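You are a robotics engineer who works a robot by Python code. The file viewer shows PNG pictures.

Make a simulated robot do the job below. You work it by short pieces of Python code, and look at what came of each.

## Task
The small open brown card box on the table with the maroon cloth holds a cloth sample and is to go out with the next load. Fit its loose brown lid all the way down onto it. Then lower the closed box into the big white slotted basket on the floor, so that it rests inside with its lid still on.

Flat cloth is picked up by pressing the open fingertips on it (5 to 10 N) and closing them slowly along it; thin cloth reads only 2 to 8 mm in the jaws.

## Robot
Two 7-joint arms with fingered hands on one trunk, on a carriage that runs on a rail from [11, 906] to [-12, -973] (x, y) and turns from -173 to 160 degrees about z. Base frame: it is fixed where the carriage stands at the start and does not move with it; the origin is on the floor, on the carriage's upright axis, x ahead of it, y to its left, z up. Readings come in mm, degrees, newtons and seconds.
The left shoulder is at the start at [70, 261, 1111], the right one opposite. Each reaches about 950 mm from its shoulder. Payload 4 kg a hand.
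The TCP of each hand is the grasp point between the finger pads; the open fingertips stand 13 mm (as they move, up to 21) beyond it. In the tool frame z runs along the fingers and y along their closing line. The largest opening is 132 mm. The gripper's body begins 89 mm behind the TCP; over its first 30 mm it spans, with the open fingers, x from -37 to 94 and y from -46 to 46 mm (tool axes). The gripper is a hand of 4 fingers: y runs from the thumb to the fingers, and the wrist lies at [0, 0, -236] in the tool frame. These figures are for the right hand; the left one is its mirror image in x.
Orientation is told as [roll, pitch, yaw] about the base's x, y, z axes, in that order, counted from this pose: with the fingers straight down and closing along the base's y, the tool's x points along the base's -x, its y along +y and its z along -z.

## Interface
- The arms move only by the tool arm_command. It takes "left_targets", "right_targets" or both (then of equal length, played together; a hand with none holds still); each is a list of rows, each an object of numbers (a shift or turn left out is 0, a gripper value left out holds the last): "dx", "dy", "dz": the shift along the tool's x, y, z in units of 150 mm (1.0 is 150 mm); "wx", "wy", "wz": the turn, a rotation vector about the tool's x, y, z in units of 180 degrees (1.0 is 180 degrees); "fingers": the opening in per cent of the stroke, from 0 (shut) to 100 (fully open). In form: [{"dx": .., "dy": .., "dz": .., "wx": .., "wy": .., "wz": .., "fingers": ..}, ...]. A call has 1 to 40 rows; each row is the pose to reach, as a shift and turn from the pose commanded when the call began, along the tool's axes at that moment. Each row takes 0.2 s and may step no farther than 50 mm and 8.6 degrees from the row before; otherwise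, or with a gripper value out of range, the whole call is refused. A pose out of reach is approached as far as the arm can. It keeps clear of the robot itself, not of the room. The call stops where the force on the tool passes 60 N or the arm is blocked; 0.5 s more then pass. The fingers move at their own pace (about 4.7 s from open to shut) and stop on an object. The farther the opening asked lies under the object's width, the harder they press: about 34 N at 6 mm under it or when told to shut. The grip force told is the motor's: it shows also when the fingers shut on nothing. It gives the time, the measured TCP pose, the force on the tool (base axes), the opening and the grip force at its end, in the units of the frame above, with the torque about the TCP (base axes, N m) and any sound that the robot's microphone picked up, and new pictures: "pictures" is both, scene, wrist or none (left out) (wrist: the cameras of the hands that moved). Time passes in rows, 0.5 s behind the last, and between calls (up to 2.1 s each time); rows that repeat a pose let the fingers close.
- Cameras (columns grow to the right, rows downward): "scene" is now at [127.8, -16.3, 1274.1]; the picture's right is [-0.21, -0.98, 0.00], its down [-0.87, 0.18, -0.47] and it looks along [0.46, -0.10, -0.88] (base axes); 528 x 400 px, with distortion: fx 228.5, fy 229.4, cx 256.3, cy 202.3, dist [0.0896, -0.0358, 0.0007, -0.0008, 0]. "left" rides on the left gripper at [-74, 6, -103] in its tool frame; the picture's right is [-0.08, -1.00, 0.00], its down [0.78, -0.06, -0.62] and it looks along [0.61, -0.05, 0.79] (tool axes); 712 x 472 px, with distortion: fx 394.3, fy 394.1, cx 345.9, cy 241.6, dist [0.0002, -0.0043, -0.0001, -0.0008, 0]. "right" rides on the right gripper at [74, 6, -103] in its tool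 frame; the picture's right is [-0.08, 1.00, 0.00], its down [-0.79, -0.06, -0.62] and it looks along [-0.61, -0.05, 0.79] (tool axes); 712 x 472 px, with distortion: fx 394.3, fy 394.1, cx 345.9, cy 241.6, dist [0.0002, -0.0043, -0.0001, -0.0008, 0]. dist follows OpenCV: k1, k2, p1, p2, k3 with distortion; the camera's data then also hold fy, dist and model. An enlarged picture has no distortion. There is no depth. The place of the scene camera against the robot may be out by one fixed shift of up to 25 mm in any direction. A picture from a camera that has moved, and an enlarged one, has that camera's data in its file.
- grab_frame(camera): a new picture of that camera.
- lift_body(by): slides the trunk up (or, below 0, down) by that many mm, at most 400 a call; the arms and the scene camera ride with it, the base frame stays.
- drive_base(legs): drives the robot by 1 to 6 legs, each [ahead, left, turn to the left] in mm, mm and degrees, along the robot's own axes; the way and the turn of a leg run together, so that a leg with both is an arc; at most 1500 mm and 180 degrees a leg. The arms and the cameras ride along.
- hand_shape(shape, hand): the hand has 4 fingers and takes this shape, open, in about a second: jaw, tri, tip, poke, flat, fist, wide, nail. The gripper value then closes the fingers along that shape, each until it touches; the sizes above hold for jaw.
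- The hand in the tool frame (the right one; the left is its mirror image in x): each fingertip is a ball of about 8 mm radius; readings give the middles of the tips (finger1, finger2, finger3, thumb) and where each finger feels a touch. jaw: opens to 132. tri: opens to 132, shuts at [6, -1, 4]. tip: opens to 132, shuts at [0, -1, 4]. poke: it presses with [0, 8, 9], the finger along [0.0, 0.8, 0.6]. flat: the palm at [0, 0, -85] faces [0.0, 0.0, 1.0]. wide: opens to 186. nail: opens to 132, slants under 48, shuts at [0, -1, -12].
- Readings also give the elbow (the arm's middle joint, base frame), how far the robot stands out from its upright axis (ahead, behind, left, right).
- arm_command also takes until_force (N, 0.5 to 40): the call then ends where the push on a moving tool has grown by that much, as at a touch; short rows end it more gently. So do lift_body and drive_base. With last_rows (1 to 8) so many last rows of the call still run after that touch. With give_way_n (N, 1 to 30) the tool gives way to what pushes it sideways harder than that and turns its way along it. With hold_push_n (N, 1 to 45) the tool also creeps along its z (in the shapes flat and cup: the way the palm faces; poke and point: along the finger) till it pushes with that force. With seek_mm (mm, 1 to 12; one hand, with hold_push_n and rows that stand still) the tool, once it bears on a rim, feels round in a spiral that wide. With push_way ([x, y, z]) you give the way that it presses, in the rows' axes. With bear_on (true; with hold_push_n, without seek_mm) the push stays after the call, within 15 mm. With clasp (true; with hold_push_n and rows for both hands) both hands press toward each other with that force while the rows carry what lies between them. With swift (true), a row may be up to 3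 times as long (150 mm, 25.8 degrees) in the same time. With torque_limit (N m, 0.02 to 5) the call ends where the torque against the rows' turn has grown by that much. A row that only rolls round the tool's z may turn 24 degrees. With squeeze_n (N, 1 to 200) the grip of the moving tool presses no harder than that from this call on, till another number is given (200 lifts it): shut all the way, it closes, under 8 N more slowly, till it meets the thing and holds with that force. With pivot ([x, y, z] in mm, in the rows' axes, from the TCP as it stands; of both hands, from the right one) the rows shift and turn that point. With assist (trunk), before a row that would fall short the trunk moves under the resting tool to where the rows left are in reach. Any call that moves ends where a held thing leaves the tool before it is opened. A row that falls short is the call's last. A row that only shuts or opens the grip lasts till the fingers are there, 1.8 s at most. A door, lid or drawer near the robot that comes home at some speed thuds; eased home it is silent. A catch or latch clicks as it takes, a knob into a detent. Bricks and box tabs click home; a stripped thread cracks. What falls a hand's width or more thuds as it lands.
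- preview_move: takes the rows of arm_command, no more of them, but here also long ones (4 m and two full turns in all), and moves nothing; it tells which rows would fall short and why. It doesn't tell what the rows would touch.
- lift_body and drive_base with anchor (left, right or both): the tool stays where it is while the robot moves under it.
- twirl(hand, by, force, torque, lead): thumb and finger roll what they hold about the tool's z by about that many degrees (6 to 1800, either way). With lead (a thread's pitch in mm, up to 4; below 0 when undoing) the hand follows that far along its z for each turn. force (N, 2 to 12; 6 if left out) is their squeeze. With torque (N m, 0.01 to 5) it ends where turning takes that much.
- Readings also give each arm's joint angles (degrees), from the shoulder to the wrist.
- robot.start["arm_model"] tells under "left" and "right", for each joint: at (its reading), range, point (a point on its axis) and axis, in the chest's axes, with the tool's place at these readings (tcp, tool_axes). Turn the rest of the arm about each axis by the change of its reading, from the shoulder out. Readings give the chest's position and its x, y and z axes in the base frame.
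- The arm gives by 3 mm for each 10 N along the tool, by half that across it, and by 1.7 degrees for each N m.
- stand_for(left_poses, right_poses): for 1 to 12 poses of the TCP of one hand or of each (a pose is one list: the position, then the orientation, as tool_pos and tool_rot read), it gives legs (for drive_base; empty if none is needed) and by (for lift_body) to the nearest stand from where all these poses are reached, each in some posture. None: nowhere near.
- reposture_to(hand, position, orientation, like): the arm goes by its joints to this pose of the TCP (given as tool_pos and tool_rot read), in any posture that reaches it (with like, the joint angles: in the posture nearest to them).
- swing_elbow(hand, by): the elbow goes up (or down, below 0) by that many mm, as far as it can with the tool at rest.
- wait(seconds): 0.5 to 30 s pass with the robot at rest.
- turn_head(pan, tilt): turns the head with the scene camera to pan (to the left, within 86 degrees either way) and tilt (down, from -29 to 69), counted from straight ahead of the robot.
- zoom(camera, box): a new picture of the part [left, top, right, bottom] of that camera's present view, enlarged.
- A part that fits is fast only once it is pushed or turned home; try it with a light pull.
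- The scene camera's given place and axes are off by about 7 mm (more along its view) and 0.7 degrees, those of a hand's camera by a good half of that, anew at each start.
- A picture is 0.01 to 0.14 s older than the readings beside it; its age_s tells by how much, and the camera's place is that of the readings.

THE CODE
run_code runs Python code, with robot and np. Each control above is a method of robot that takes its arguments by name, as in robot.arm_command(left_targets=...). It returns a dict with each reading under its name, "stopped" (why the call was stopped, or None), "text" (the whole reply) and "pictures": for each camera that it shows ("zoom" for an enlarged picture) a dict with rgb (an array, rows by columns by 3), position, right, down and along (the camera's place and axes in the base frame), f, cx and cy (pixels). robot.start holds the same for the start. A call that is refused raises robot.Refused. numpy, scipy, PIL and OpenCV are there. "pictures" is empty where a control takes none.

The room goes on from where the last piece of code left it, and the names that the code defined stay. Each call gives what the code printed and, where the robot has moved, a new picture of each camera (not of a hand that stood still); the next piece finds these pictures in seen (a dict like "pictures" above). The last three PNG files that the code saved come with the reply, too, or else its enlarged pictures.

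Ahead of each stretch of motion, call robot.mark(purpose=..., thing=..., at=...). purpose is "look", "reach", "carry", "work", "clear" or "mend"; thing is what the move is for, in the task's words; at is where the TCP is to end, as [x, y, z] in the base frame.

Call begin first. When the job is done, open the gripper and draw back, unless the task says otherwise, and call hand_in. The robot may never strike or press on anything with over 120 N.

Request:
begin()

```text
The code runs in /workdir/runs/start0.
time_s: 0.0
left_tool_pos: [642.4, 114.8, 955.5]
left_tool_rot: [-0.1, 0.1, 0.0]
left_force: [0.0, 0.8, -0.6]
left_moment: [0.01, 0.02, -0.01]
left_width: 132.0
left_grasp_force: 0.0
left_shape: jaw
left_fingertips: [[-23.2, 73.7, 4.1], [0.0, 73.6, 5.0], [23.2, 74.2, 5.3], [0.8, -74.9, 4.7]]
left_joint angles: [88.0, 19.2, -70.8, 63.7, -100.2, 105.7, -47.3]
left_elbow: [431.6, 356.4, 1107.5]
right_tool_pos: [533.4, -405.7, 1044.3]
right_tool_rot: [-0.1, 0.0, 0.1]
right_force: [0.1, -0.2, 0.4]
right_moment: [0.0, -0.01, 0.02]
right_width: 131.9
right_grasp_force: 0.0
right_shape: jaw
right_fingertips: [[23.4, 73.9, 4.9], [-1.3, 73.5, 4.5], [-23.0, 74.0, 5.0], [0.4, -75.7, 3.6]]
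right_joint angles: [-28.9, 130.8, 35.7, 107.7, 123.4, -79.6, -53.0]
right_elbow: [215.7, -530.5, 1322.7]
trunk travel left (down, up): [-588.0, 352.0]
robot x, y, heading: [-0.3, 1.7, 0.0]
stands out: [744.0, 219.0, 1118.0, 1185.0]
chest position: [-0.2, 0.8, 1111.1]
chest axes: [[1.0, 0.0, 0.0], [0.0, 1.0, 0.0], [0.0, 0.0, 1.0]]
head pan, tilt: [-11.9, 62.2]
at 0 s; pictures: scene, right, left
```

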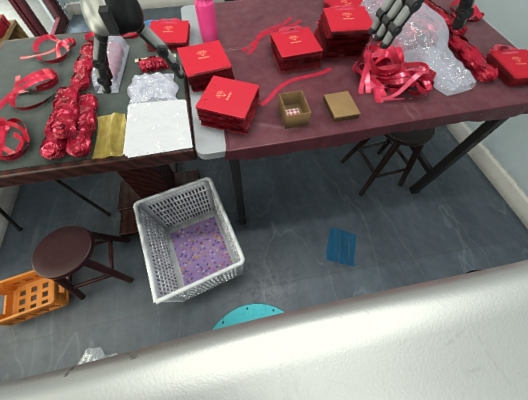

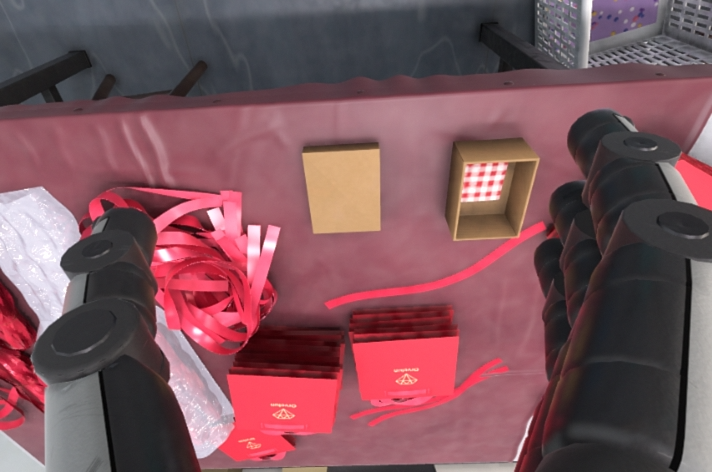

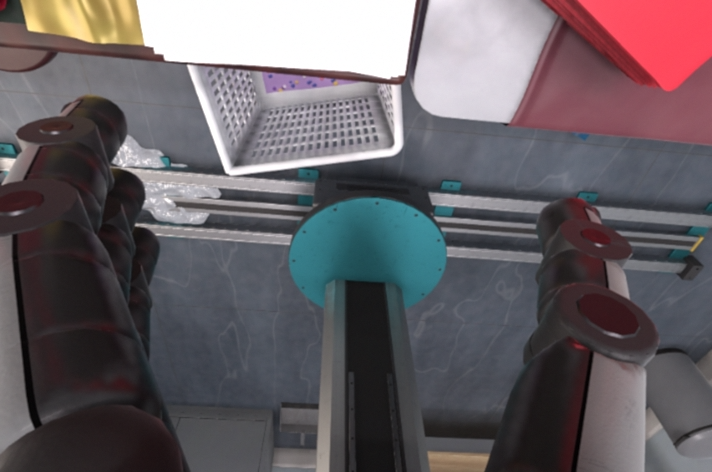

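```python
import numpy as np, cv2, pickle
from PIL import Image
S=robot.start
print({k:v for k,v in S.items() if k not in('pictures','text')})
for k,p in S['pictures'].items(): print(k,{a:b for a,b in p.items() if a!='rgb'})
z1=robot.zoom(camera='scene',box=[265,70,375,150]); print(z1['text'])
z2=robot.zoom(camera='right',box=[285,115,405,255])
z3=robot.zoom(camera='right',box=[430,115,560,255])
for z in (z1,z2,z3):
    print({a:(b if a!='rgb' else b.shape) for a,b in z['pictures']['zoom'].items()})
```

```text
{'stopped': None, 'time_s': 0.0, 'left_tool_pos': [642.4, 114.8, 955.5], 'left_tool_rot': [-0.1, 0.1, 0.0], 'left_force': [0.0, 0.8, -0.6], 'left_moment': [0.01, 0.02, -0.01], 'left_width': 132.0, 'left_grasp_force': 0.0, 'left_shape': 'jaw', 'left_fingertips': [[-23.2, 73.7, 4.1], [0.0, 73.6, 5.0], [23.2, 74.2, 5.3], [0.8, -74.9, 4.7]], 'left_joint angles': [88.0, 19.2, -70.8, 63.7, -100.2, 105.7, -47.3], 'left_elbow': [431.6, 356.4, 1107.5], 'right_tool_pos': [533.4, -405.7, 1044.3], 'right_tool_rot': [-0.1, 0.0, 0.1], 'right_force': [0.1, -0.2, 0.4], 'right_moment': [0.0, -0.01, 0.02], 'right_width': 131.9, 'right_grasp_force': 0.0, 'right_shape': 'jaw', 'right_fingertips': [[23.4, 73.9, 4.9], [-1.3, 73.5, 4.5], [-23.0, 74.0, 5.0], [0.4, -75.7, 3.6]], 'right_joint angles': [-28.9, 130.8, 35.7, 107.7, 123.4, -79.6, -53.0], 'right_elbow': [215.7, -530.5, 1322.7], 'trunk travel left (down, up)': [-588.0, 352.0], 'robot x, y, heading': [-0.3, 1.7, 0.0], 'stands out': [744.0, 219.0, 1118.0, 1185.0], 'chest position': [-0.2, 0.8, 1111.1], 'chest axes': [[1.0, 0.0, 0.0], [0.0, 1.0, 0.0], [0.0, 0.0, 1.0]], 'head pan, tilt': [-11.9, 62.2], 'arm_model': {'left': {'at': [88.02, 19.2, -70.79, 63.67, -100.2, 105.7, -47.26], 'range': [[-66.0, 170.0], [-23.0, 147.0], [-147.0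, 147.0], [2.0, 144.0], [-164.0, 164.0], [-115.0, 115.0], [-172.0, 172.0]], 'point': [[70.0, 187.9, 0.0], [70.0, 261.0, 0.0], [175.5, 297.8, -3.6], [431.7, 355.6, -2.2], [528.5, 308.1, 21.1], [643.4, 113.8, 81.9], [643.4, 113.8, 26.9]], 'axis': [[0.0, -1.0, 0.0], [0.0346, 0.0, 0.9994], [-0.9438, -0.3289, 0.0327], [0.0755, -0.3108, -0.9475], [-0.707, 0.6534, -0.2706], [0.6787, 0.7344, 0.0001], [-0.0001, -0.0001, 1.0]], 'slides': [False, False, False, False, False, False, False], 'tcp': [643.4, 113.8, -154.5], 'tool_axes': [[-1.0, 0.0, -0.0001], [0.0, 1.0, 0.0001], [0.0001, 0.0001, -1.0]]}, 'right': {'at': [-28.93, 130.82, 35.67, 107.72, 123.41, -79.59, -53.04], 'range': [[-66.0, 170.0], [-23.0, 147.0], [-147.0, 147.0], [2.0, 144.0], [-164.0, 164.0], [-115.0, 115.0], [-172.0, 172.0]], 'point': [[70.0, -188.0, 0.0], [70.0, -261.1, 0.0], [105.4, -345.6, 64.0], [216.8, -531.1, 213.0], [318.0, -487.3, 210.9], [533.3, -405.6, 170.4], [533.3, -405.6, 115.4]], 'axis': [[0.0, -1.0, 0.0], [-0.8752, 0.0, 0.4837], [0.3162, -0.7567, 0.5722], [-0.213, 0.5311, 0.8201], [0.7844, 0.5934, -0.1806], [0.6036, -0.7973, 0.0016], [0.001, -0.0012, -1.0]], 'slides': [False, False, False, False, False, False, False], 'tcp': [533.5, -405.8, -65.9], 'tool_axes': [[-1.0, -0.0029, -0.001], [-0.0029, 1.0, -0.0012], [0.001, -0.0012, -1.0]]}}}
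scene {'position': array([ 127.8,  -16.3, 1274.1]), 'right': array([-0.2054, -0.9787,  0.    ]), 'down': array([-0.8659,  0.1818, -0.466 ]), 'along': array([ 0.4561, -0.0958, -0.8848]), 'f': 228.5, 'cx': 256.3, 'cy': 202.3, 'fy': 229.4, 'dist': array([ 0.0896, -0.0358,  0.0007, -0.0008,  0.    ]), 'model': 'radial', 'age_s': 0.015}
right {'position': array([ 459.7, -399.1, 1146.9]), 'right': array([ 7.390e-02,  9.972e-01, -4.000e-04]), 'down': array([ 0.7846, -0.0579,  0.6173]), 'along': array([ 0.6155, -0.046 , -0.7868]), 'f': 394.3, 'cx': 345.9, 'cy': 241.6, 'fy': 394.1, 'dist': array([ 0.0002, -0.0043, -0.0001, -0.0008,  0.    ]), 'model': 'radial', 'age_s': 0.027}
left {'position': array([ 717. ,  120.6, 1058.8]), 'right': array([ 7.74e-02, -9.97e-01,  9.00e-04]), 'down': array([-0.7849, -0.0604,  0.6166]), 'along': array([-0.6147, -0.0485, -0.7873]), 'f': 394.3, 'cx': 345.9, 'cy': 241.6, 'fy': 394.1, 'dist': array([ 0.0002, -0.0043, -0.0001, -0.0008,  0.    ]), 'model': 'radial', 'age_s': 0.029}
4.91 times; it has an f, cx and cy of its own
{'position': array([ 127.8,  -16.3, 1274.1]), 'right': array([-0.2054, -0.9787,  0.    ]), 'down': array([-0.8659,  0.1818, -0.466 ]), 'along': array([ 0.4561, -0.0958, -0.8848]), 'f': 1121.9, 'cx': -42.0, 'cy': 640.6, 'age_s': 0.015, 'rgb': (399, 528, 3)}
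{'position': array([ 459.7, -399.1, 1146.9]), 'right': array([ 7.390e-02,  9.972e-01, -4.000e-04]), 'down': array([ 0.7846, -0.0579,  0.6173]), 'along': array([ 0.6155, -0.046 , -0.7868]), 'f': 1335.8, 'cx': 358.9, 'cy': 429.0, 'age_s': 0.027, 'rgb': (475, 712, 3)}
{'position': array([ 459.7, -399.1, 1146.9]), 'right': array([ 7.390e-02,  9.972e-01, -4.000e-04]), 'down': array([ 0.7846, -0.0579,  0.6173]), 'along': array([ 0.6155, -0.046 , -0.7868]), 'f': 1334.2, 'cx': -149.3, 'cy': 429.0, 'age_s': 0.027, 'rgb': (475, 712, 3)}
at 0 s; pictures: 002_zoom.png, 003_zoom.png, 004_zoom.png
```

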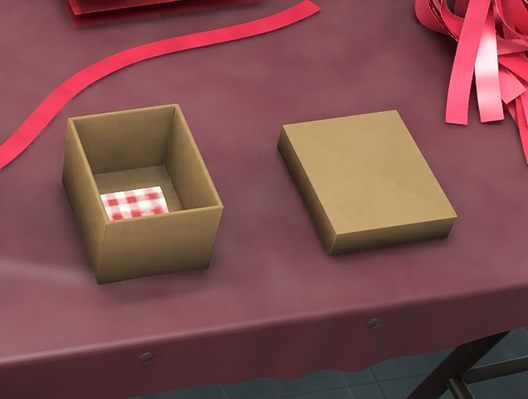

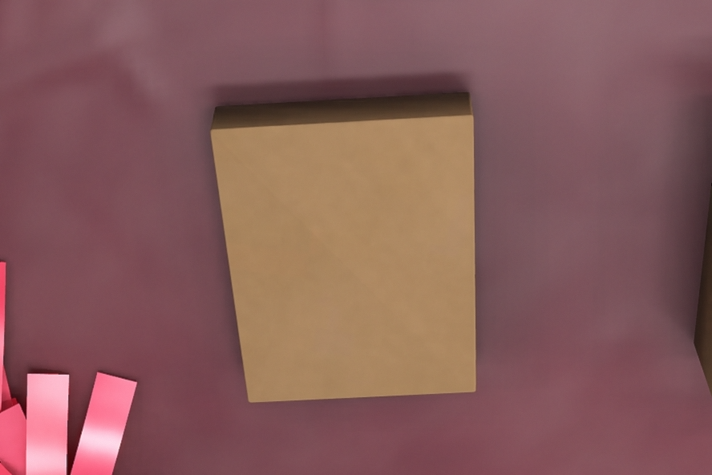

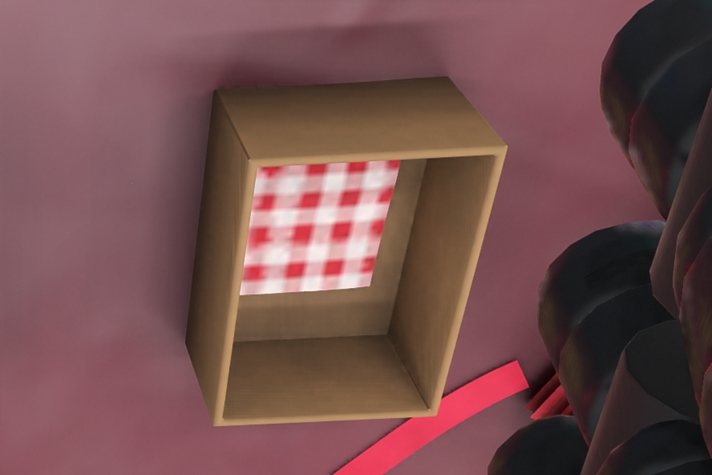

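```python
def ray(p,u,v):
    if 'dist' in p and p['dist'] is not None:
        K=np.array([[p['f'],0,p['cx']],[0,p.get('fy',p['f']),p['cy']],[0,0,1]])
        x,y=cv2.undistortPoints(np.array([[[u,v]]],float),K,np.array(p['dist'],float))[0,0]
    else:
        x=(u-p['cx'])/p['f']; y=(v-p['cy'])/p['f']
    d=np.array(p['along'])+x*np.array(p['right'])+y*np.array(p['down'])
    return np.array(p['position'],float),d/np.linalg.norm(d)
def tri(*rs):
    A=np.zeros((3,3));b=np.zeros(3)
    for o,d in rs:
        M=np.eye(3)-np.outer(d,d);A+=M;b+=M@o
    X=np.linalg.solve(A,b)
    return X,[round(float(np.linalg.norm(np.cross(X-o,d))),1) for o,d in rs]
def onz(r,z):
    o,d=r; return o+d*(z-o[2])/d[2]
def proj(p,X):
    X=np.atleast_2d(X)-np.array(p['position'])
    c=np.stack([X@np.array(p['right']),X@np.array(p['down']),X@np.array(p['along'])],1)
    if 'dist' in p and p['dist'] is not None:
        K=np.array([[p['f'],0,p['cx']],[0,p.get('fy',p['f']),p['cy']],[0,0,1]])
        return cv2.projectPoints(c,np.zeros(3),np.zeros(3),K,np.array(p['dist'],float))[0][:,0]
    return np.stack([p['cx']+p['f']*c[:,0]/c[:,2],p['cy']+p['f']*c[:,1]/c[:,2]],1)
np.set_printoptions(precision=1,suppress=True)
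P1,P2,P3=[z['pictures']['zoom'] for z in (z1,z2,z3)]
print('lid')
for n,a,b in [('near-left',(336,234),(472.5,115)),('near-right',(457,217),(211,130)),('far-right',(396,110),(249,402)),('far-left',(283,125.5),(476,391)),('nl bottom',(331,254),(469,92)),('nr bottom',(448,236),(216,107))]:
    print(n,*tri(ray(P1,*a),ray(P2,*b)))
print('box')
for n,a,b in [('near-left',(106,224),(507,146)),('near-right',(223,208),(247,159)),('far-right',(178,104),(214,426)),('far-left',(68,118),(437,415)),('nl bottom',(98,283),(448,76)),('nr bottom',(209,267),(215,90))]:
    print(n,*tri(ray(P1,*a),ray(P3,*b)))
z4=robot.zoom(camera='scene',box=[110,165,290,315])
z5=robot.zoom(camera='left',box=[170,40,430,200])
z6=robot.zoom(camera='scene',box=[150,0,528,180])
```

```text
lid
near-left [ 645.6 -377.6  747.1] [1.8, 1.8]
near-right [ 645.  -462.3  746.2] [2.0, 2.0]
far-right [ 754.1 -463.5  746.9] [2.4, 2.4]
far-left [ 753.9 -378.9  748.3] [2.6, 2.6]
nl bottom [ 644.2 -378.   731.8] [2.3, 2.3]
nr bottom [ 644.  -461.8  731. ] [1.9, 1.9]
box
near-left [ 650.9 -218.5  780.9] [2.3, 2.3]
near-right [ 650.7 -294.7  779.2] [2.0, 2.0]
far-right [ 751.  -295.7  780.5] [2.8, 2.8]
far-left [ 750.9 -220.1  781.6] [2.7, 2.7]
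nl bottom [ 650.3 -218.9  732.1] [2.0, 2.0]
nr bottom [ 649.3 -294.5  732.2] [2.2, 2.2]
at 0 s; pictures: 005_zoom.png, 006_zoom.png, 007_zoom.png
```

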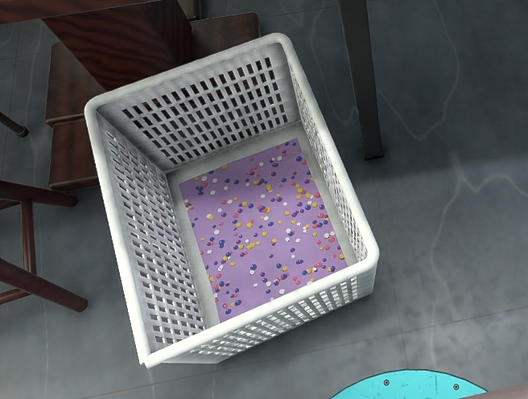

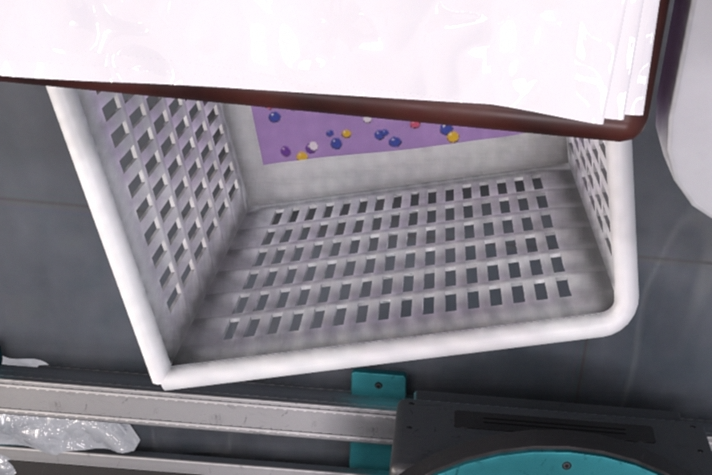

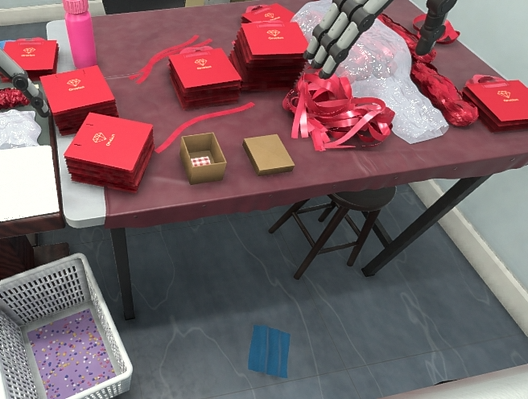

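```python
P4,P5,P6=[z['pictures']['zoom'] for z in (z4,z5,z6)]
for n,a,b in [('rim near-left',(146,362),(165,380)),('rim near-right',(372,256),(620,318))]:
    print(n,*tri(ray(P4,*a),ray(P5,*b)))
for z in (280,300,320):
    print(z,[onz(ray(P4,*a),z) for a in [(146,362),(375,258),(282,34),(86,103)]])
print('floor',[onz(ray(P4,*a),8) for a in [(167,173),(300,122),(179,184),(298,138)]], [onz(ray(P5,*a),8) for a in [(246,207),(568,165),(262,164)]])
PS=S['pictures']['scene']
print('table edge',[onz(ray(PS,*a),731) for a in [(0,178),(100,163),(193,150),(200,154),(226,152),(380,130),(520,108)]])
print('table edge L',[onz(ray(P5,*a),731) for a in [(0,80),(620,138),(660,20)]])
z7=robot.zoom(camera='right',box=[500,0,712,120])
z8=robot.zoom(camera='scene',box=[0,100,300,400])
```

```text
rim near-left [290.2 341.  294. ] [3.5, 3.5]
rim near-right [373.5  -8.6 301. ] [3.1, 3.1]
280 [array([292.4, 349.9, 280. ]), array([373.9,  -9.6, 280. ]), array([832.1,  88.2, 280. ]), array([755.7, 451.2, 280. ])]
300 [array([289.1, 342.5, 300. ]), array([368.9,  -9.7, 300. ]), array([817.9,  86.1, 300. ]), array([743.1, 441.8, 300. ])]
320 [array([285.7, 335.2, 320. ]), array([364. ,  -9.9, 320. ]), array([803.7,  84. , 320. ]), array([730.5, 432.4, 320. ])]
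floor [array([715.1, 401.3,   8. ]), array([778.1, 103.4,   8. ]), array([684.1, 376.7,   8. ]), array([739.6, 112.7,   8. ])] [array([329. , 320.1,   8. ]), array([393.3,  11.3,   8. ]), array([371.7, 302.6,   8. ])]
table edge [array([621.3, 582.4, 731. ]), array([622.4, 333.9, 731. ]), array([620.8,  75.2, 731. ]), array([601.6,  56.2, 731. ]), array([593.8, -20.8, 731. ]), array([ 577.2, -505.3,  731. ]), array([ 568.1, -975. ,  731. ])]
table edge L [array([627.1, 250.5, 731. ]), array([624.9,  72.3, 731. ]), array([656.9,  66.2, 731. ])]
at 0 s; pictures: 008_zoom.png, 009_zoom.png
```

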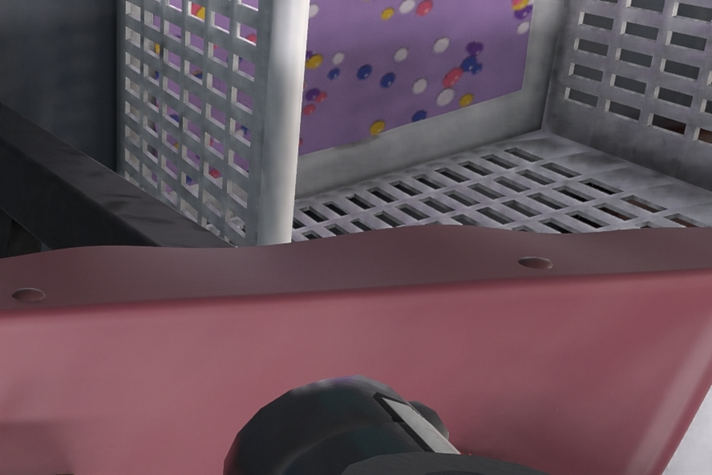

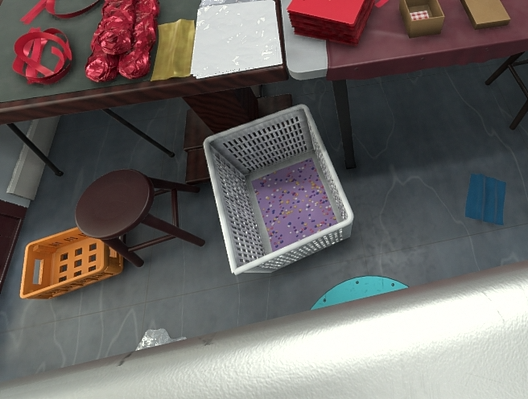

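```python
from scipy.spatial.transform import Rotation as Rot
from scipy.interpolate import CubicSpline
R0=np.diag([-1.,1,-1])
def Rm(rpy): return Rot.from_euler('xyz',rpy,degrees=True).as_matrix()@R0
def rpy(R): return Rot.from_matrix(R@R0.T).as_euler('xyz',degrees=True)
last=S
def row(p0,Ra,p,Rb,f=None):
    d=Ra.T@(np.array(p,float)-p0)/150; w=Rot.from_matrix(Ra.T@Rb).as_rotvec()/np.pi
    r=dict(dx=d[0],dy=d[1],dz=d[2],wx=w[0],wy=w[1],wz=w[2]); r={k:float(v) for k,v in r.items()}
    if f is not None: r['fingers']=float(f)
    return r
def path(p0,Ra,pts,Rb=None,f=None,step=35,n=None):
    """bezier through control pts, eased"""
    p0=np.array(p0,float); C=np.array([p0]+[np.array(p,float) for p in pts]); Rb=Ra if Rb is None else Rb
    from math import comb
    t=np.linspace(0,1,400);m=len(C)-1
    B=sum(comb(m,i)*((1-t)**(m-i)*t**i)[:,None]*C[i] for i in range(m+1))
    L=np.r_[0,np.cumsum(np.linalg.norm(np.diff(B,axis=0),axis=1))]
    w=Rot.from_matrix(Ra.T@Rb).as_rotvec()
    if n is None: n=max(2,int(np.ceil(1.5*max(L[-1]/step,np.degrees(np.linalg.norm(w))/7.5))))
    rows=[]
    for i in range(1,n+1):
        s=i/n; s=3*s*s-2*s**3
        p=[np.interp(s*L[-1],L,B[:,k]) for k in range(3)]
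        rows.append(row(p0,Ra,p,Ra@Rot.from_rotvec(w*s).as_matrix(),f))
    return rows
def cur(r,h='right'): return np.array(r[h+'_tool_pos'],float),Rm(r[h+'_tool_rot'])
def show(r,h='right'):
    print({k:v for k,v in r.items() if k.startswith(h) or k in('stopped','time_s','chest position','robot x, y, heading') or 'sound' in k})
p0,Ra=cur(S)
rows=[row(p0,Ra,p,Rm([0,0,-0.6])) for p in [(620,-355,930),(700,-420,830),(700,-420,753),(700,-420,830),(700,-257,830),(700,-257,770),(700,-257,880),(500,-257,880)]]
pv=robot.preview_move(right_targets=rows); print(pv['text']); print([k for k in pv])
print(robot.stand_for(right_poses=[[520,205,45,0,0,12],[490,195,400,0,0,12]])['text'])
for z in (400,450,500): print(z,[onz(ray(PS,*a),z) for a in [(62,252),(92,243),(33,262),(66,227),(58,277)]])
# sharper views for the record
V={}
V['s_lid']=robot.zoom(camera='right',box=[293,135,393,240])['pictures']['zoom']
V['s_box']=robot.zoom(camera='right',box=[440,132,546,246])['pictures']['zoom']
V['sc_lid']=robot.zoom(camera='scene',box=[298,72,386,139])['pictures']['zoom']
V['sc_box']=robot.zoom(camera='scene',box=[251,76,339,143])['pictures']['zoom']
```

```text
right hand would fall short: row 2, 3, 4, 5, 6, 7, 8 (row 2: joint 1, 2 at its end (1 is at the shoulder); short by 22.0 mm and 0.0 degrees; another posture of the arm reaches the last pose; with assist the robot looks for a place from which the rows are in reach)
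right fingertips at the last pose, as now bent (base frame): [[478.0, -183.0, 875.0], [501.0, -183.0, 875.0], [524.0, -183.0, 875.0], [499.0, -332.0, 876.0]]
['stopped', 'text', 'right hand would fall short', 'right fingertips at the last pose, as now bent (base frame)', 'pictures']
legs: [[0.8, 63.1, 0.0], [0.0, 0.0, 30.0]]
by: -500.0
400 [array([523.4, 639.7, 400. ]), array([536.2, 539.4, 400. ]), array([506.6, 732. , 400. ]), array([625.4, 642.4, 400. ]), array([431.6, 636.8, 400. ])]
450 [array([500.8, 602.1, 450. ]), array([512.9, 507.6, 450. ]), array([484.9, 689.2, 450. ]), array([596.9, 604.8, 450. ]), array([414.2, 599.5, 450. ])]
500 [array([478.2, 564.6, 500. ]), array([489.5, 475.8, 500. ]), array([463.2, 646.4, 500. ]), array([568.4, 567.1, 500. ]), array([396.8, 562.1, 500. ])]
at 0 s; pictures: scene, 013_zoom.png, 014_zoom.png, 015_zoom.png
```

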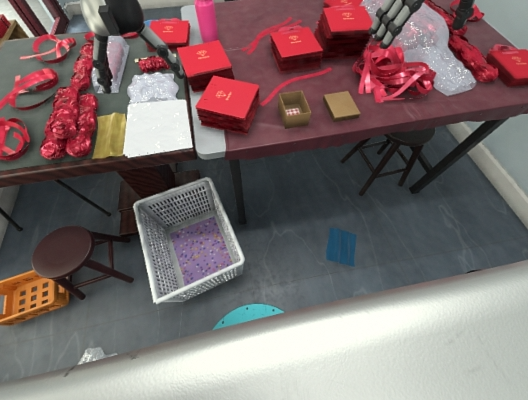

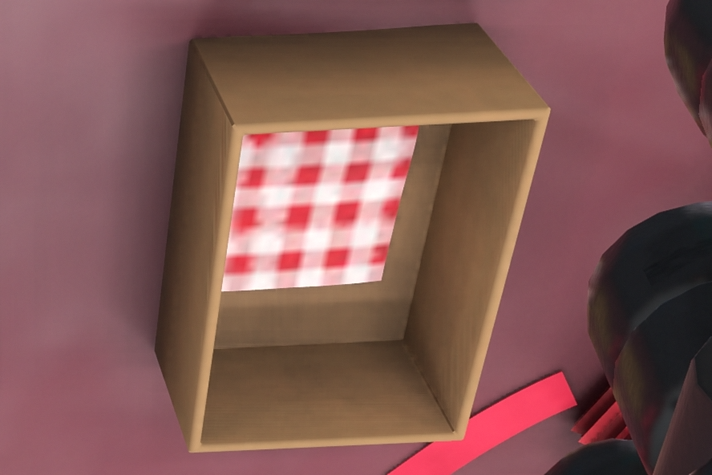

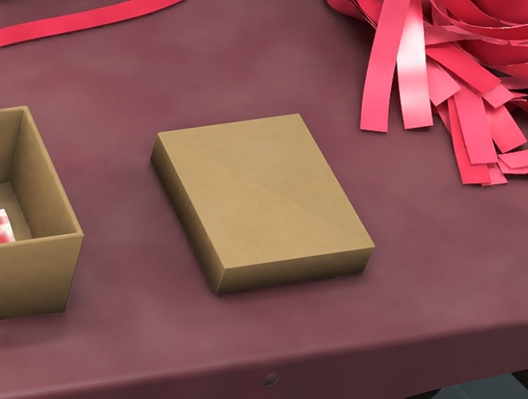

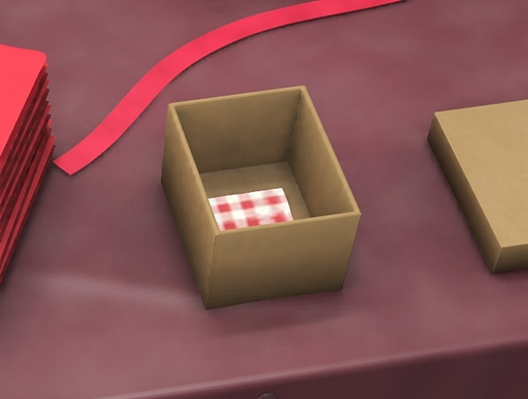

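```python
from scipy.optimize import least_squares
AM=S['arm_model']
def fk(h,q,chest=(0,0,1111.1),hd=0):
    m=AM[h]; R=np.eye(3); t=np.zeros(3); pts=[]
    for i in range(7):
        p=np.array(m['point'][i]); a=np.array(m['axis'][i]); a=a/np.linalg.norm(a)
        pts.append(R@p+t)
        Ri=Rot.from_rotvec(a*np.radians(q[i]-m['at'][i])).as_matrix()
        t=R@(p-Ri@p)+t; R=R@Ri
    C=Rot.from_euler('z',hd,degrees=True).as_matrix(); c=np.array(chest)
    return C@(R@np.array(m['tcp'])+t)+c, C@R@np.array(m['tool_axes']).T, np.array(pts)@C.T+c
def ik(h,p,R,q0,chest=(0,0,1111.1),hd=0,w=0.02):
    lo,hi=np.array(AM[h]['range']).T
    def f(q):
        a,b,_=fk(h,q,chest,hd); return np.r_[a-p,300*Rot.from_matrix(b.T@R).as_rotvec(),w*(q-q0)]
    s=least_squares(f,np.clip(q0,lo+1e-3,hi-1e-3),bounds=(lo,hi),max_nfev=60)
    return s.x,np.linalg.norm(s.fun[:6])
rng=np.random.default_rng(0)
lo,hi=np.array(AM['right']['range']).T
for tgt in [(620,-355,930),(700,-420,753),(700,-257,760)]:
    print(tgt); sols=[]
    for i in range(40):
        q,e=ik('right',np.array(tgt),Rm([0,0,0]),rng.uniform(lo,hi),w=0.003)
        if e<1: sols.append(q)
    for q in sorted(sols,key=lambda q:(q[5]>0,q[0])): print(q,fk('right',q)[2][3],round(min((q-lo).min(),(hi-q).min())))
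```

```text
(620, -355, 930)
[-58.1 135.5  52.6  97.6 110.9 -74.4 -47.2] [ 320.5 -504.5 1244.5] 8
[  69.9   44.7  -51.7   98.1   78.2 -115.   -44. ] [ 341.4 -506.  1032.5] 0
[  69.9   44.7  -51.7   98.1   78.2 -115.   -44. ] [ 341.4 -506.  1032.5] 0
[  83.6   50.   -72.2   98.4   87.7 -103.3  -42.5] [ 331.8 -527.4 1091.4] 12
[ 119.1  -23.   133.6   76.3 -125.6  -69.8 -126.2] [ 387.9 -136.5 1263.5] 0
[ 119.1  -23.   133.6   76.3 -125.6  -69.8 -126.2] [ 387.9 -136.5 1263.5] 0
[ 125.3  -17.6  147.    78.  -138.2  -62.5 -120.1] [ 379.1 -164.7 1298.1] 0
[-61.5 135.8  48.9  75.2 -64.8  76.8 110.7] [ 329.  -503.9 1228.5] 5
[-57.8 138.   41.4  75.7 -59.7  73.2 108.9] [ 328.6 -494.8 1246.4] 8
[-57.4 138.3  40.7  75.7 -59.2  72.9 108.8] [ 328.6 -493.9 1248.1] 9
[-56.  139.3  37.6  76.  -57.   71.4 107.9] [ 328.5 -489.4 1255.5] 8
[-49.  147.   19.9  78.  -41.9  62.6 100.8] [ 329.5 -455.  1297.8] 0
[-49.  147.   19.9  78.  -41.9  62.6 100.8] [ 329.5 -455.  1297.8] 0
[  71.    43.   -45.7   75.  -113.4  115.   111.3] [ 349.  -499.  1037.9] 0
[  71.    43.   -45.7   75.  -113.4  115.   111.3] [ 349.  -499.  1037.9] 0
[ 120.5   43.  -135.1   75.4  -62.1   74.9  109.8] [ 328.8 -499.3 1238. ] 12
[ 124.1   40.6 -142.6   76.   -56.8   71.3  107.8] [ 328.5 -489.1 1256. ] 4
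[129.2 -15.  138.8  95.4  48.4  58.   39.1] [ 367.9 -184.6 1323.7] 8
(700, -420, 753)
[  53.1   22.8  -25.8   60.9   35.4 -105.8  -80.3] [ 365.7 -393.   924.2] 9
[  53.1   22.8  -25.8   60.9   35.4 -105.7  -80.3] [ 365.7 -393.2  924.2] 9
[ 57.3  31.3 -43.8  64.   52.8 -99.7 -72. ] [ 359.5 -436.3  952. ] 15
[ 59.8  33.9 -50.9  64.9  58.6 -96.9 -69.6] [ 358.8 -449.1  966. ] 18
[ 65.4  37.6 -63.8  65.9  68.1 -91.3 -66.4] [ 359.5 -466.4  993.4] 24
[  93.8   37.2 -120.2   66.5  104.9  -66.   -64.7] [ 383.6 -464.7 1116.3] 27
[ 53.2   9.1  25.7  56.6 164.  108.2  62.1] [ 379.9 -333.6  914.8] 0
[  61.4   32.2  -35.1   43.5 -134.2   95.7   87. ] [ 367.3 -444.8  978. ] 19
[ 63.3  -7.6  61.1  64.4 124.9  98.6  42.7] [ 410.1 -239.4  957.3] 15
[  70.2   36.8  -63.8   41.  -110.7   87.    91.1] [ 371.3 -461.7 1017.5] 28
[  73.8   37.6  -74.3   40.5 -102.6   83.9   91.8] [ 373.4 -464.5 1031.4] 31
[  74.    37.6  -75.1   40.5 -102.    83.6   91.9] [ 373.6 -464.7 1032.4] 31
[ 78.7 -12.9  91.1  66.8  98.8  82.4  35.3] [ 432.9 -208.7 1037.9] 10
[ 81.6  37.9 -97.4  40.3 -84.6  76.9  92.2] [ 379.  -465.7 1061.6] 38
[ 82.  -12.7  97.2  67.   93.8  78.8  34.9] [ 436.2 -209.4 1055.7] 10
[ 82.4 -12.7  98.   67.   93.1  78.3  34.8] [ 436.6 -209.6 1058.2] 10
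[  84.6   37.5 -106.2   40.5  -77.7   74.2   91.8] [ 381.5 -464.4 1073. ] 38
[ 85.1 -12.2 102.9  67.   89.   75.3  34.8] [ 438.7 -212.2 1072.6] 11
[  92.5   35.  -130.4   42.   -57.7   66.7   89.5] [ 389.5 -455.3 1104.5] 17
[ 98.3  -4.7 129.9  65.4  63.   59.4  39.7] [ 442.3 -254.9 1145.2] 17
[ 99.2  -3.6 132.1  65.1  60.4  58.2  40.7] [ 441.9 -260.7 1150.2] 15
(700, -257, 760)
[  52.6  -11.1    8.2   58.1  -14.1 -109.8  -91.1] [ 379.9 -194.   913. ] 5
[  57.9   21.   -49.5   71.9   52.1 -103.4  -54.6] [ 382.5 -372.8  938.7] 12
[  58.1   21.3  -50.1   72.    52.7 -103.1  -54.4] [ 382.7 -374.3  940.2] 12
[  58.3  -19.8   30.6   53.7  -36.9 -102.9 -100.9] [ 386.9 -149.9  946.8] 3
[ 62.6  25.  -59.9  73.1  61.  -98.2 -50.7] [ 387.  -394.4  964.2] 17
[ 79.   30.1 -90.1  74.7  82.2 -82.  -44.9] [ 401.7 -421.  1046.3] 33
[  92.3   27.6 -113.8   74.7   98.4  -68.7  -44.9] [ 413.6 -408.5 1112. ] 33
[  93.4   27.1 -115.8   74.6   99.9  -67.5  -45.2] [ 414.7 -405.9 1117.7] 31
[  97.3  -23.   136.8   51.2 -126.1  -62.4 -106.1] [ 421.5 -135.4 1133.1] 0
[ 52.3 -13.   32.3  69.  145.  110.   64.4] [ 376.3 -193.6  907.5] 5
[ 52.4 -13.4  33.   69.2 144.3 109.8  64. ] [ 376.4 -191.6  908.4] 5
[ 59.  -23.   52.1  72.3 125.2 101.9  54.1] [ 382.1 -138.3  945.8] 0
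[ 59.  -23.   52.1  72.3 125.2 101.9  54.1] [ 382.1 -138.3  945.8] 0
[  67.1   25.2  -56.4   50.5 -120.6   93.6  108.2] [ 397.5 -396.1  991.5] 21
[  74.1   27.3  -74.8   49.3 -105.7   86.6  110.6] [ 403.9 -405.3 1024.4] 28
[ 81.7  27.7 -94.3  48.9 -90.2  79.  111.5] [ 410.4 -406.9 1059.3] 36
[  87.4   26.8 -109.1   49.2  -78.2   73.3  111. ] [ 415.  -402.8 1085.3] 38
[  89.3   26.2 -114.2   49.4  -73.9   71.3  110.6] [ 416.6 -400.4 1094.2] 33
[100.6 -23.  130.5  73.8  67.7  59.1  49. ] [ 420.1 -137.6 1155.9] 0
[102.4 -21.1 134.8  73.4  63.4  56.7  50.5] [ 422.1 -148.  1166.2] 2
at 0 s; pictures: none, as the robot has not moved
```

```python
qs=np.array(S['right_joint angles'])
for like in ([95,52,-90,98,96,-93,-43],[85,50,-75,98,89,-102,-43]):
    q1,e=ik('right',np.array((620,-355,935)),Rm([0,0,0]),np.array(like,float)); print(q1,e)
    for s in np.linspace(0,1,9):
        p,R,pts=fk('right',qs+(q1-qs)*s); print(p,rpy(R),pts[3])
# basket
for ch,hd in [((0,0,700),50),((1,100,700),45),((2,200,700),35),((4,400,700),0),((0,60,650),40)]:
    q=np.array([80,35,-90,75,85,-82,-45.])
    for tgt,yaw in [((490,195,450),hd),((510,200,250),12),((520,205,45),12)]:
        q,e=ik('right',np.array(tgt),Rm([0,0,yaw]),q,ch,hd); print(ch,hd,tgt,q,round(e,1),fk('right',q,ch,hd)[2][3])
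    print('  left', fk('left',S['left_joint angles'],ch,hd)[0],fk('left',S['left_joint angles'],ch,hd)[2][3])
```

```text
[ 96.8  51.1 -89.9  98.2  95.  -94.7 -42.7] 0.0002010779984530864
[ 533.7 -405.8 1045.6] [-0.1 -0.1  0.1] [ 216.6 -531.2 1324.1]
[ 499.8 -515.7 1055.3] [  2.5  -3.5 -13.9] [ 144.3 -575.5 1299.4]
[ 463.4 -582.7 1025.7] [  8.2  -3.  -24.2] [  95.2 -608.4 1247.4]
[ 448.  -601.8  971.7] [ 14.1   0.4 -29.1] [  78.9 -628.1 1182.1]
[ 461.5 -577.9  916.9] [ 18.8   4.3 -28.3] [  97.5 -633.9 1120.1]
[ 497.  -523.9  881. ] [ 20.9   6.7 -22.9] [ 145.2 -625.8 1077.3]
[ 541.1 -457.4  872.7] [ 19.    6.6 -15.1] [ 209.6 -604.9 1065. ]
[ 583.3 -396.4  891.6] [12.1  4.1 -6.9] [ 275.2 -572.8 1087.5]
[ 620. -355.  935.] [ 0. -0.  0.] [ 326.2 -531.7 1141.6]
[  85.9   50.2  -74.6   98.2   89.1 -102.5  -42.5] 9.867751647511555e-05
[ 533.7 -405.8 1045.6] [-0.1 -0.1  0.1] [ 216.6 -531.2 1324.1]
[ 501.9 -512.8 1056.4] [  1.8  -3.4 -12.9] [ 148.5 -575.4 1297.9]
[ 466.3 -581.1 1030.8] [  6.3  -3.1 -22.7] [ 101.5 -608.2 1246.7]
[ 448.6 -605.9  981. ] [ 11.3  -0.3 -27.7] [  84.2 -627.9 1182.2]
[ 457.8 -590.3  927.7] [ 15.3   3.4 -27.7] [  99.2 -633.8 1119. ]
[ 490.2 -543.8  889.6] [ 17.3   5.9 -23.2] [ 142.6 -625.7 1071.2]
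[ 534.6 -480.1  877.5] [ 16.    6.1 -16. ] [ 204.7 -604.4 1049.5]
[ 580.1 -413.3  893.5] [10.4  4.  -7.8] [ 272.3 -571.3 1059.5]
[ 620. -355.  935.] [0. 0. 0.] [ 331.3 -528.3 1100.4]
(0, 0, 700) 50 (490, 195, 450) [ 85.8  56.2 -87.9 134.4  87.4 -90.6 -11.9] 0.0 [ 618.4 -124.2  684.2]
(0, 0, 700) 50 (510, 200, 250) [ 63.3  51.8 -95.7 119.4  61.7 -75.7  20.1] 0.0 [ 600.  -117.1  582.6]
(0, 0, 700) 50 (520, 205, 45) [  48.3   37.6 -101.4   86.8   52.7  -55.    13. ] 0.0 [548.5 -68.2 486.5]
  left [326.4 565.9 545.3] [  5.1 559.3 697.7]
(1, 100, 700) 45 (490, 195, 450) [ 85.1  64.8 -87.6 144.   87.1 -90.5 -10.9] 0.0 [ 595.9 -132.4  685.2]
(1, 100, 700) 45 (510, 200, 250) [ 60.9  59.4 -97.6 127.8  57.2 -74.5  17.1] 0.0 [ 582.9 -118.5  591. ]
(1, 100, 700) 45 (520, 205, 45) [  45.5   44.4 -102.9   95.1   46.5  -53.9   12.4] 0.0 [545.6 -62.6 493.5]
  left [375.4 635.3 545.3] [ 54.8 656.7 697.7]
(2, 200, 700) 35 (490, 195, 450) [  44.2   55.2  -40.3  144.    84.  -115.   -13.2] 12.0 [ 522.9 -113.8  552.5]
(2, 200, 700) 35 (510, 200, 250) [ 22.9  52.7 -53.3 129.3  48.7 -94.5  -5. ] 0.0 [ 462.8 -139.3  480.8]
(2, 200, 700) 35 (520, 205, 45) [ 17.5  40.1 -62.8  95.8  35.6 -70.5 -15.1] 0.0 [420.6 -93.  415.6]
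  left [463.7 662.1 545.3] [151.7 738.9 697.7]
(4, 400, 700) 0 (490, 195, 450) [ 86.3  48.  -88.3 129.5  87.4 -90.8  -8.6] 0.0 [ 345.8 -117.4  683.3]
(4, 400, 700) 0 (510, 200, 250) [  69.6   41.8 -101.7  114.1   64.9  -74.1  -24.5] 0.0 [351.3 -86.5 589.9]
(4, 400, 700) 0 (520, 205, 45) [  53.3   27.4 -107.5   81.    56.9  -54.5  -32.3] 0.0 [344.6  -6.5 486.9]
  left [647.2 513.7 545.3] [435.7 755.6 697.7]
(0, 60, 650) 40 (490, 195, 450) [ 92.6  50.5 -85.8 134.   95.5 -93.3  -6.3] 0.0 [ 593.2 -132.5  664.1]
(0, 60, 650) 40 (510, 200, 250) [ 70.8  48.2 -97.1 123.9  67.1 -79.8  16.5] 0.0 [ 582.1 -128.5  557. ]
(0, 60, 650) 40 (520, 205, 45) [  54.5   37.1 -104.5   95.9   53.6  -60.5   10.5] 0.0 [543.5 -86.6 460.3]
  left [419.7 560.6 495.3] [102.1 609.9 647.7]
at 0 s; pictures: none, as the robot has not moved
```

```python
robot.mark(purpose='reach',thing='loose brown lid',at=[700,-420,753])
r=robot.reposture_to(hand='right',position=[620,-360,935],orientation=[0,0,0],like=[90,51,-80,98,91,-99,-43])
show(r); last=r; rA=r
V['a_full']=robot.grab_frame(camera='right')['pictures']['right']
def corners(c,L,W,yaw,z):
    a=np.radians(yaw); u=np.array([np.cos(a),np.sin(a),0]); v=np.array([-np.sin(a),np.cos(a),0])
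    return np.array([np.array([c[0],c[1],z])+sx*L/2*u+sy*W/2*v for sx,sy in [(-1,1),(-1,-1),(1,-1),(1,1)]])
def zoomon(cam,full,X,m=14):
    uv=proj(full,X); H,W=full['rgb'].shape[:2]
    b=[max(0,uv[:,0].min()-m),max(0,uv[:,1].min()-m),min(W,uv[:,0].max()+m),min(H,uv[:,1].max()+m)]
    return robot.zoom(camera=cam,box=[int(x) for x in b])['pictures']['zoom']
LID=np.r_[corners((699.6,-420.6),109,84.5,-.6,747),corners((699.6,-420.6),109,84.5,-.6,731)]
BOX=np.r_[corners((701,-257),100,76,-.6,780),corners((701,-257),100,76,-.6,731)]
V['a_lid']=zoomon('right',V['a_full'],LID); V['a_box']=zoomon('right',V['a_full'],BOX)
```

```text
{'stopped': None, 'time_s': 4.0, 'right_tool_pos': [620.2, -360.7, 934.0], 'right_tool_rot': [0.1, -0.2, -0.1], 'right_force': [-0.8, 0.5, 0.1], 'right_moment': [-0.01, -0.04, 0.0], 'right_width': 131.9, 'right_grasp_force': 0.1, 'right_shape': 'jaw', 'right_fingertips': [[23.4, 73.9, 4.9], [-1.3, 73.5, 4.5], [-23.0, 74.0, 5.0], [0.4, -75.7, 3.6]], 'right_joint angles': [88.1, 51.1, -77.6, 98.2, 90.2, -100.9, -43.0], 'right_elbow': [327.8, -532.0, 1107.4], 'robot x, y, heading': [-0.3, 1.7, 0.0], 'chest position': [-1.3, -0.4, 1110.0]}
at 4 s; pictures: scene, right, 019_zoom.png, 020_zoom.png
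```

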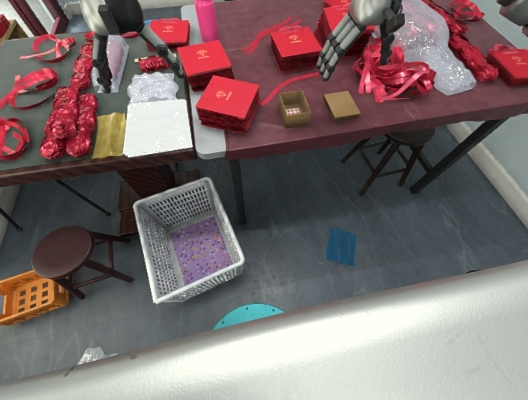

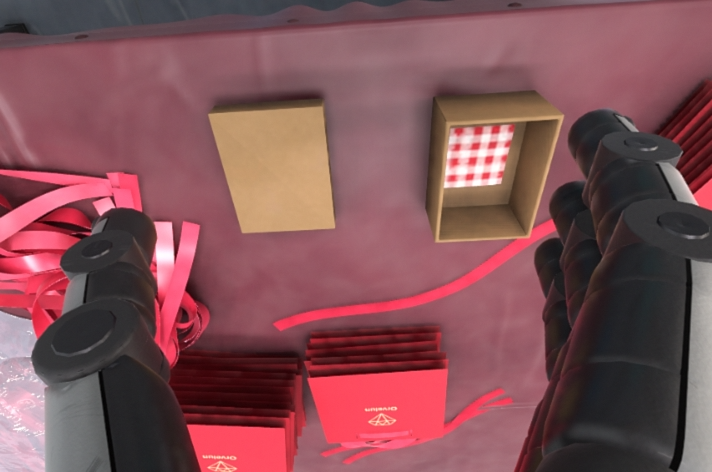

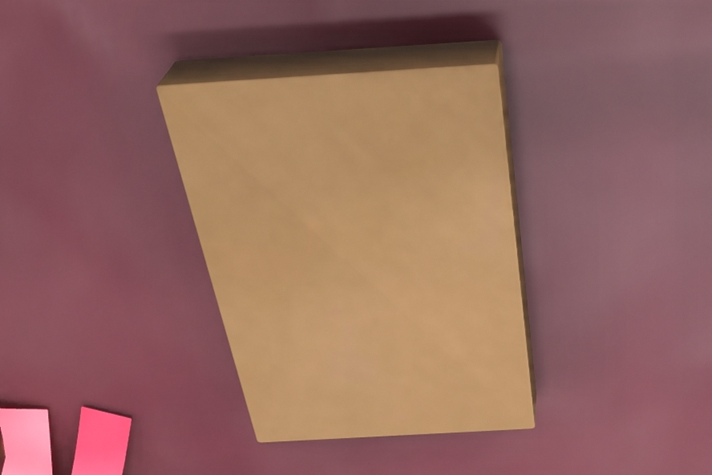

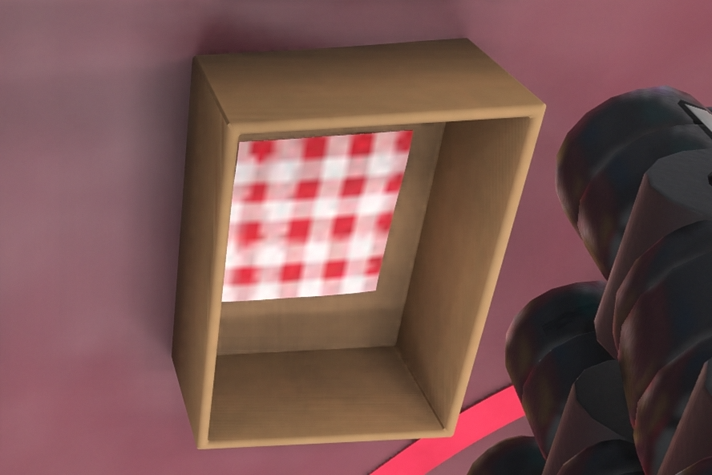

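```python
cp,cR=np.array([620.,-360,935]),Rm([0,0,0])
def go(pts,rot=None,f=None,step=35,n=None,hold=0,**kw):
    global cp,cR,last
    Rb=cR if rot is None else Rm(rot)
    rows=path(cp,cR,pts,Rb,f,step,n); rows+= [rows[-1]]*hold
    r=robot.arm_command(right_targets=rows,**kw); last=r
    if r['stopped']: cp,cR=cur(r)
    else: cp,cR=np.array(pts[-1],float),Rb
    show(r); return r
rB=go([(690,-415,880),(699.6,-420.6,800)],[0,0,-0.6],f=82)
V['b_full']=robot.grab_frame(camera='right')['pictures']['right']
V['b_lid']=zoomon('right',V['b_full'],LID,25)
V['b_sc']=robot.zoom(camera='scene',box=[270,40,400,140])['pictures']['zoom']
```

```text
{'stopped': None, 'time_s': 6.0, 'right_tool_pos': [701.0, -421.3, 800.7], 'right_tool_rot': [-0.2, -0.1, -0.6], 'right_force': [0.4, -0.4, -0.2], 'right_moment': [0.02, -0.01, -0.03], 'right_width': 105.9, 'right_grasp_force': 0.2, 'right_shape': 'jaw', 'right_fingertips': [[22.8, 62.2, 5.1], [-0.5, 62.1, 5.1], [-22.3, 61.4, 4.7], [-0.3, -64.4, 2.9]], 'right_joint angles': [78.5, 41.9, -81.8, 69.8, 81.5, -87.5, -62.0], 'right_elbow': [363.2, -486.4, 1057.3], "right joints allow a turn about the tool's z of": [230.0, -110.0], 'robot x, y, heading': [-0.3, 1.7, 0.0], 'chest position': [0.1, 0.9, 1111.9]}
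at 6 s; pictures: scene, right, 024_zoom.png, 025_zoom.png
```

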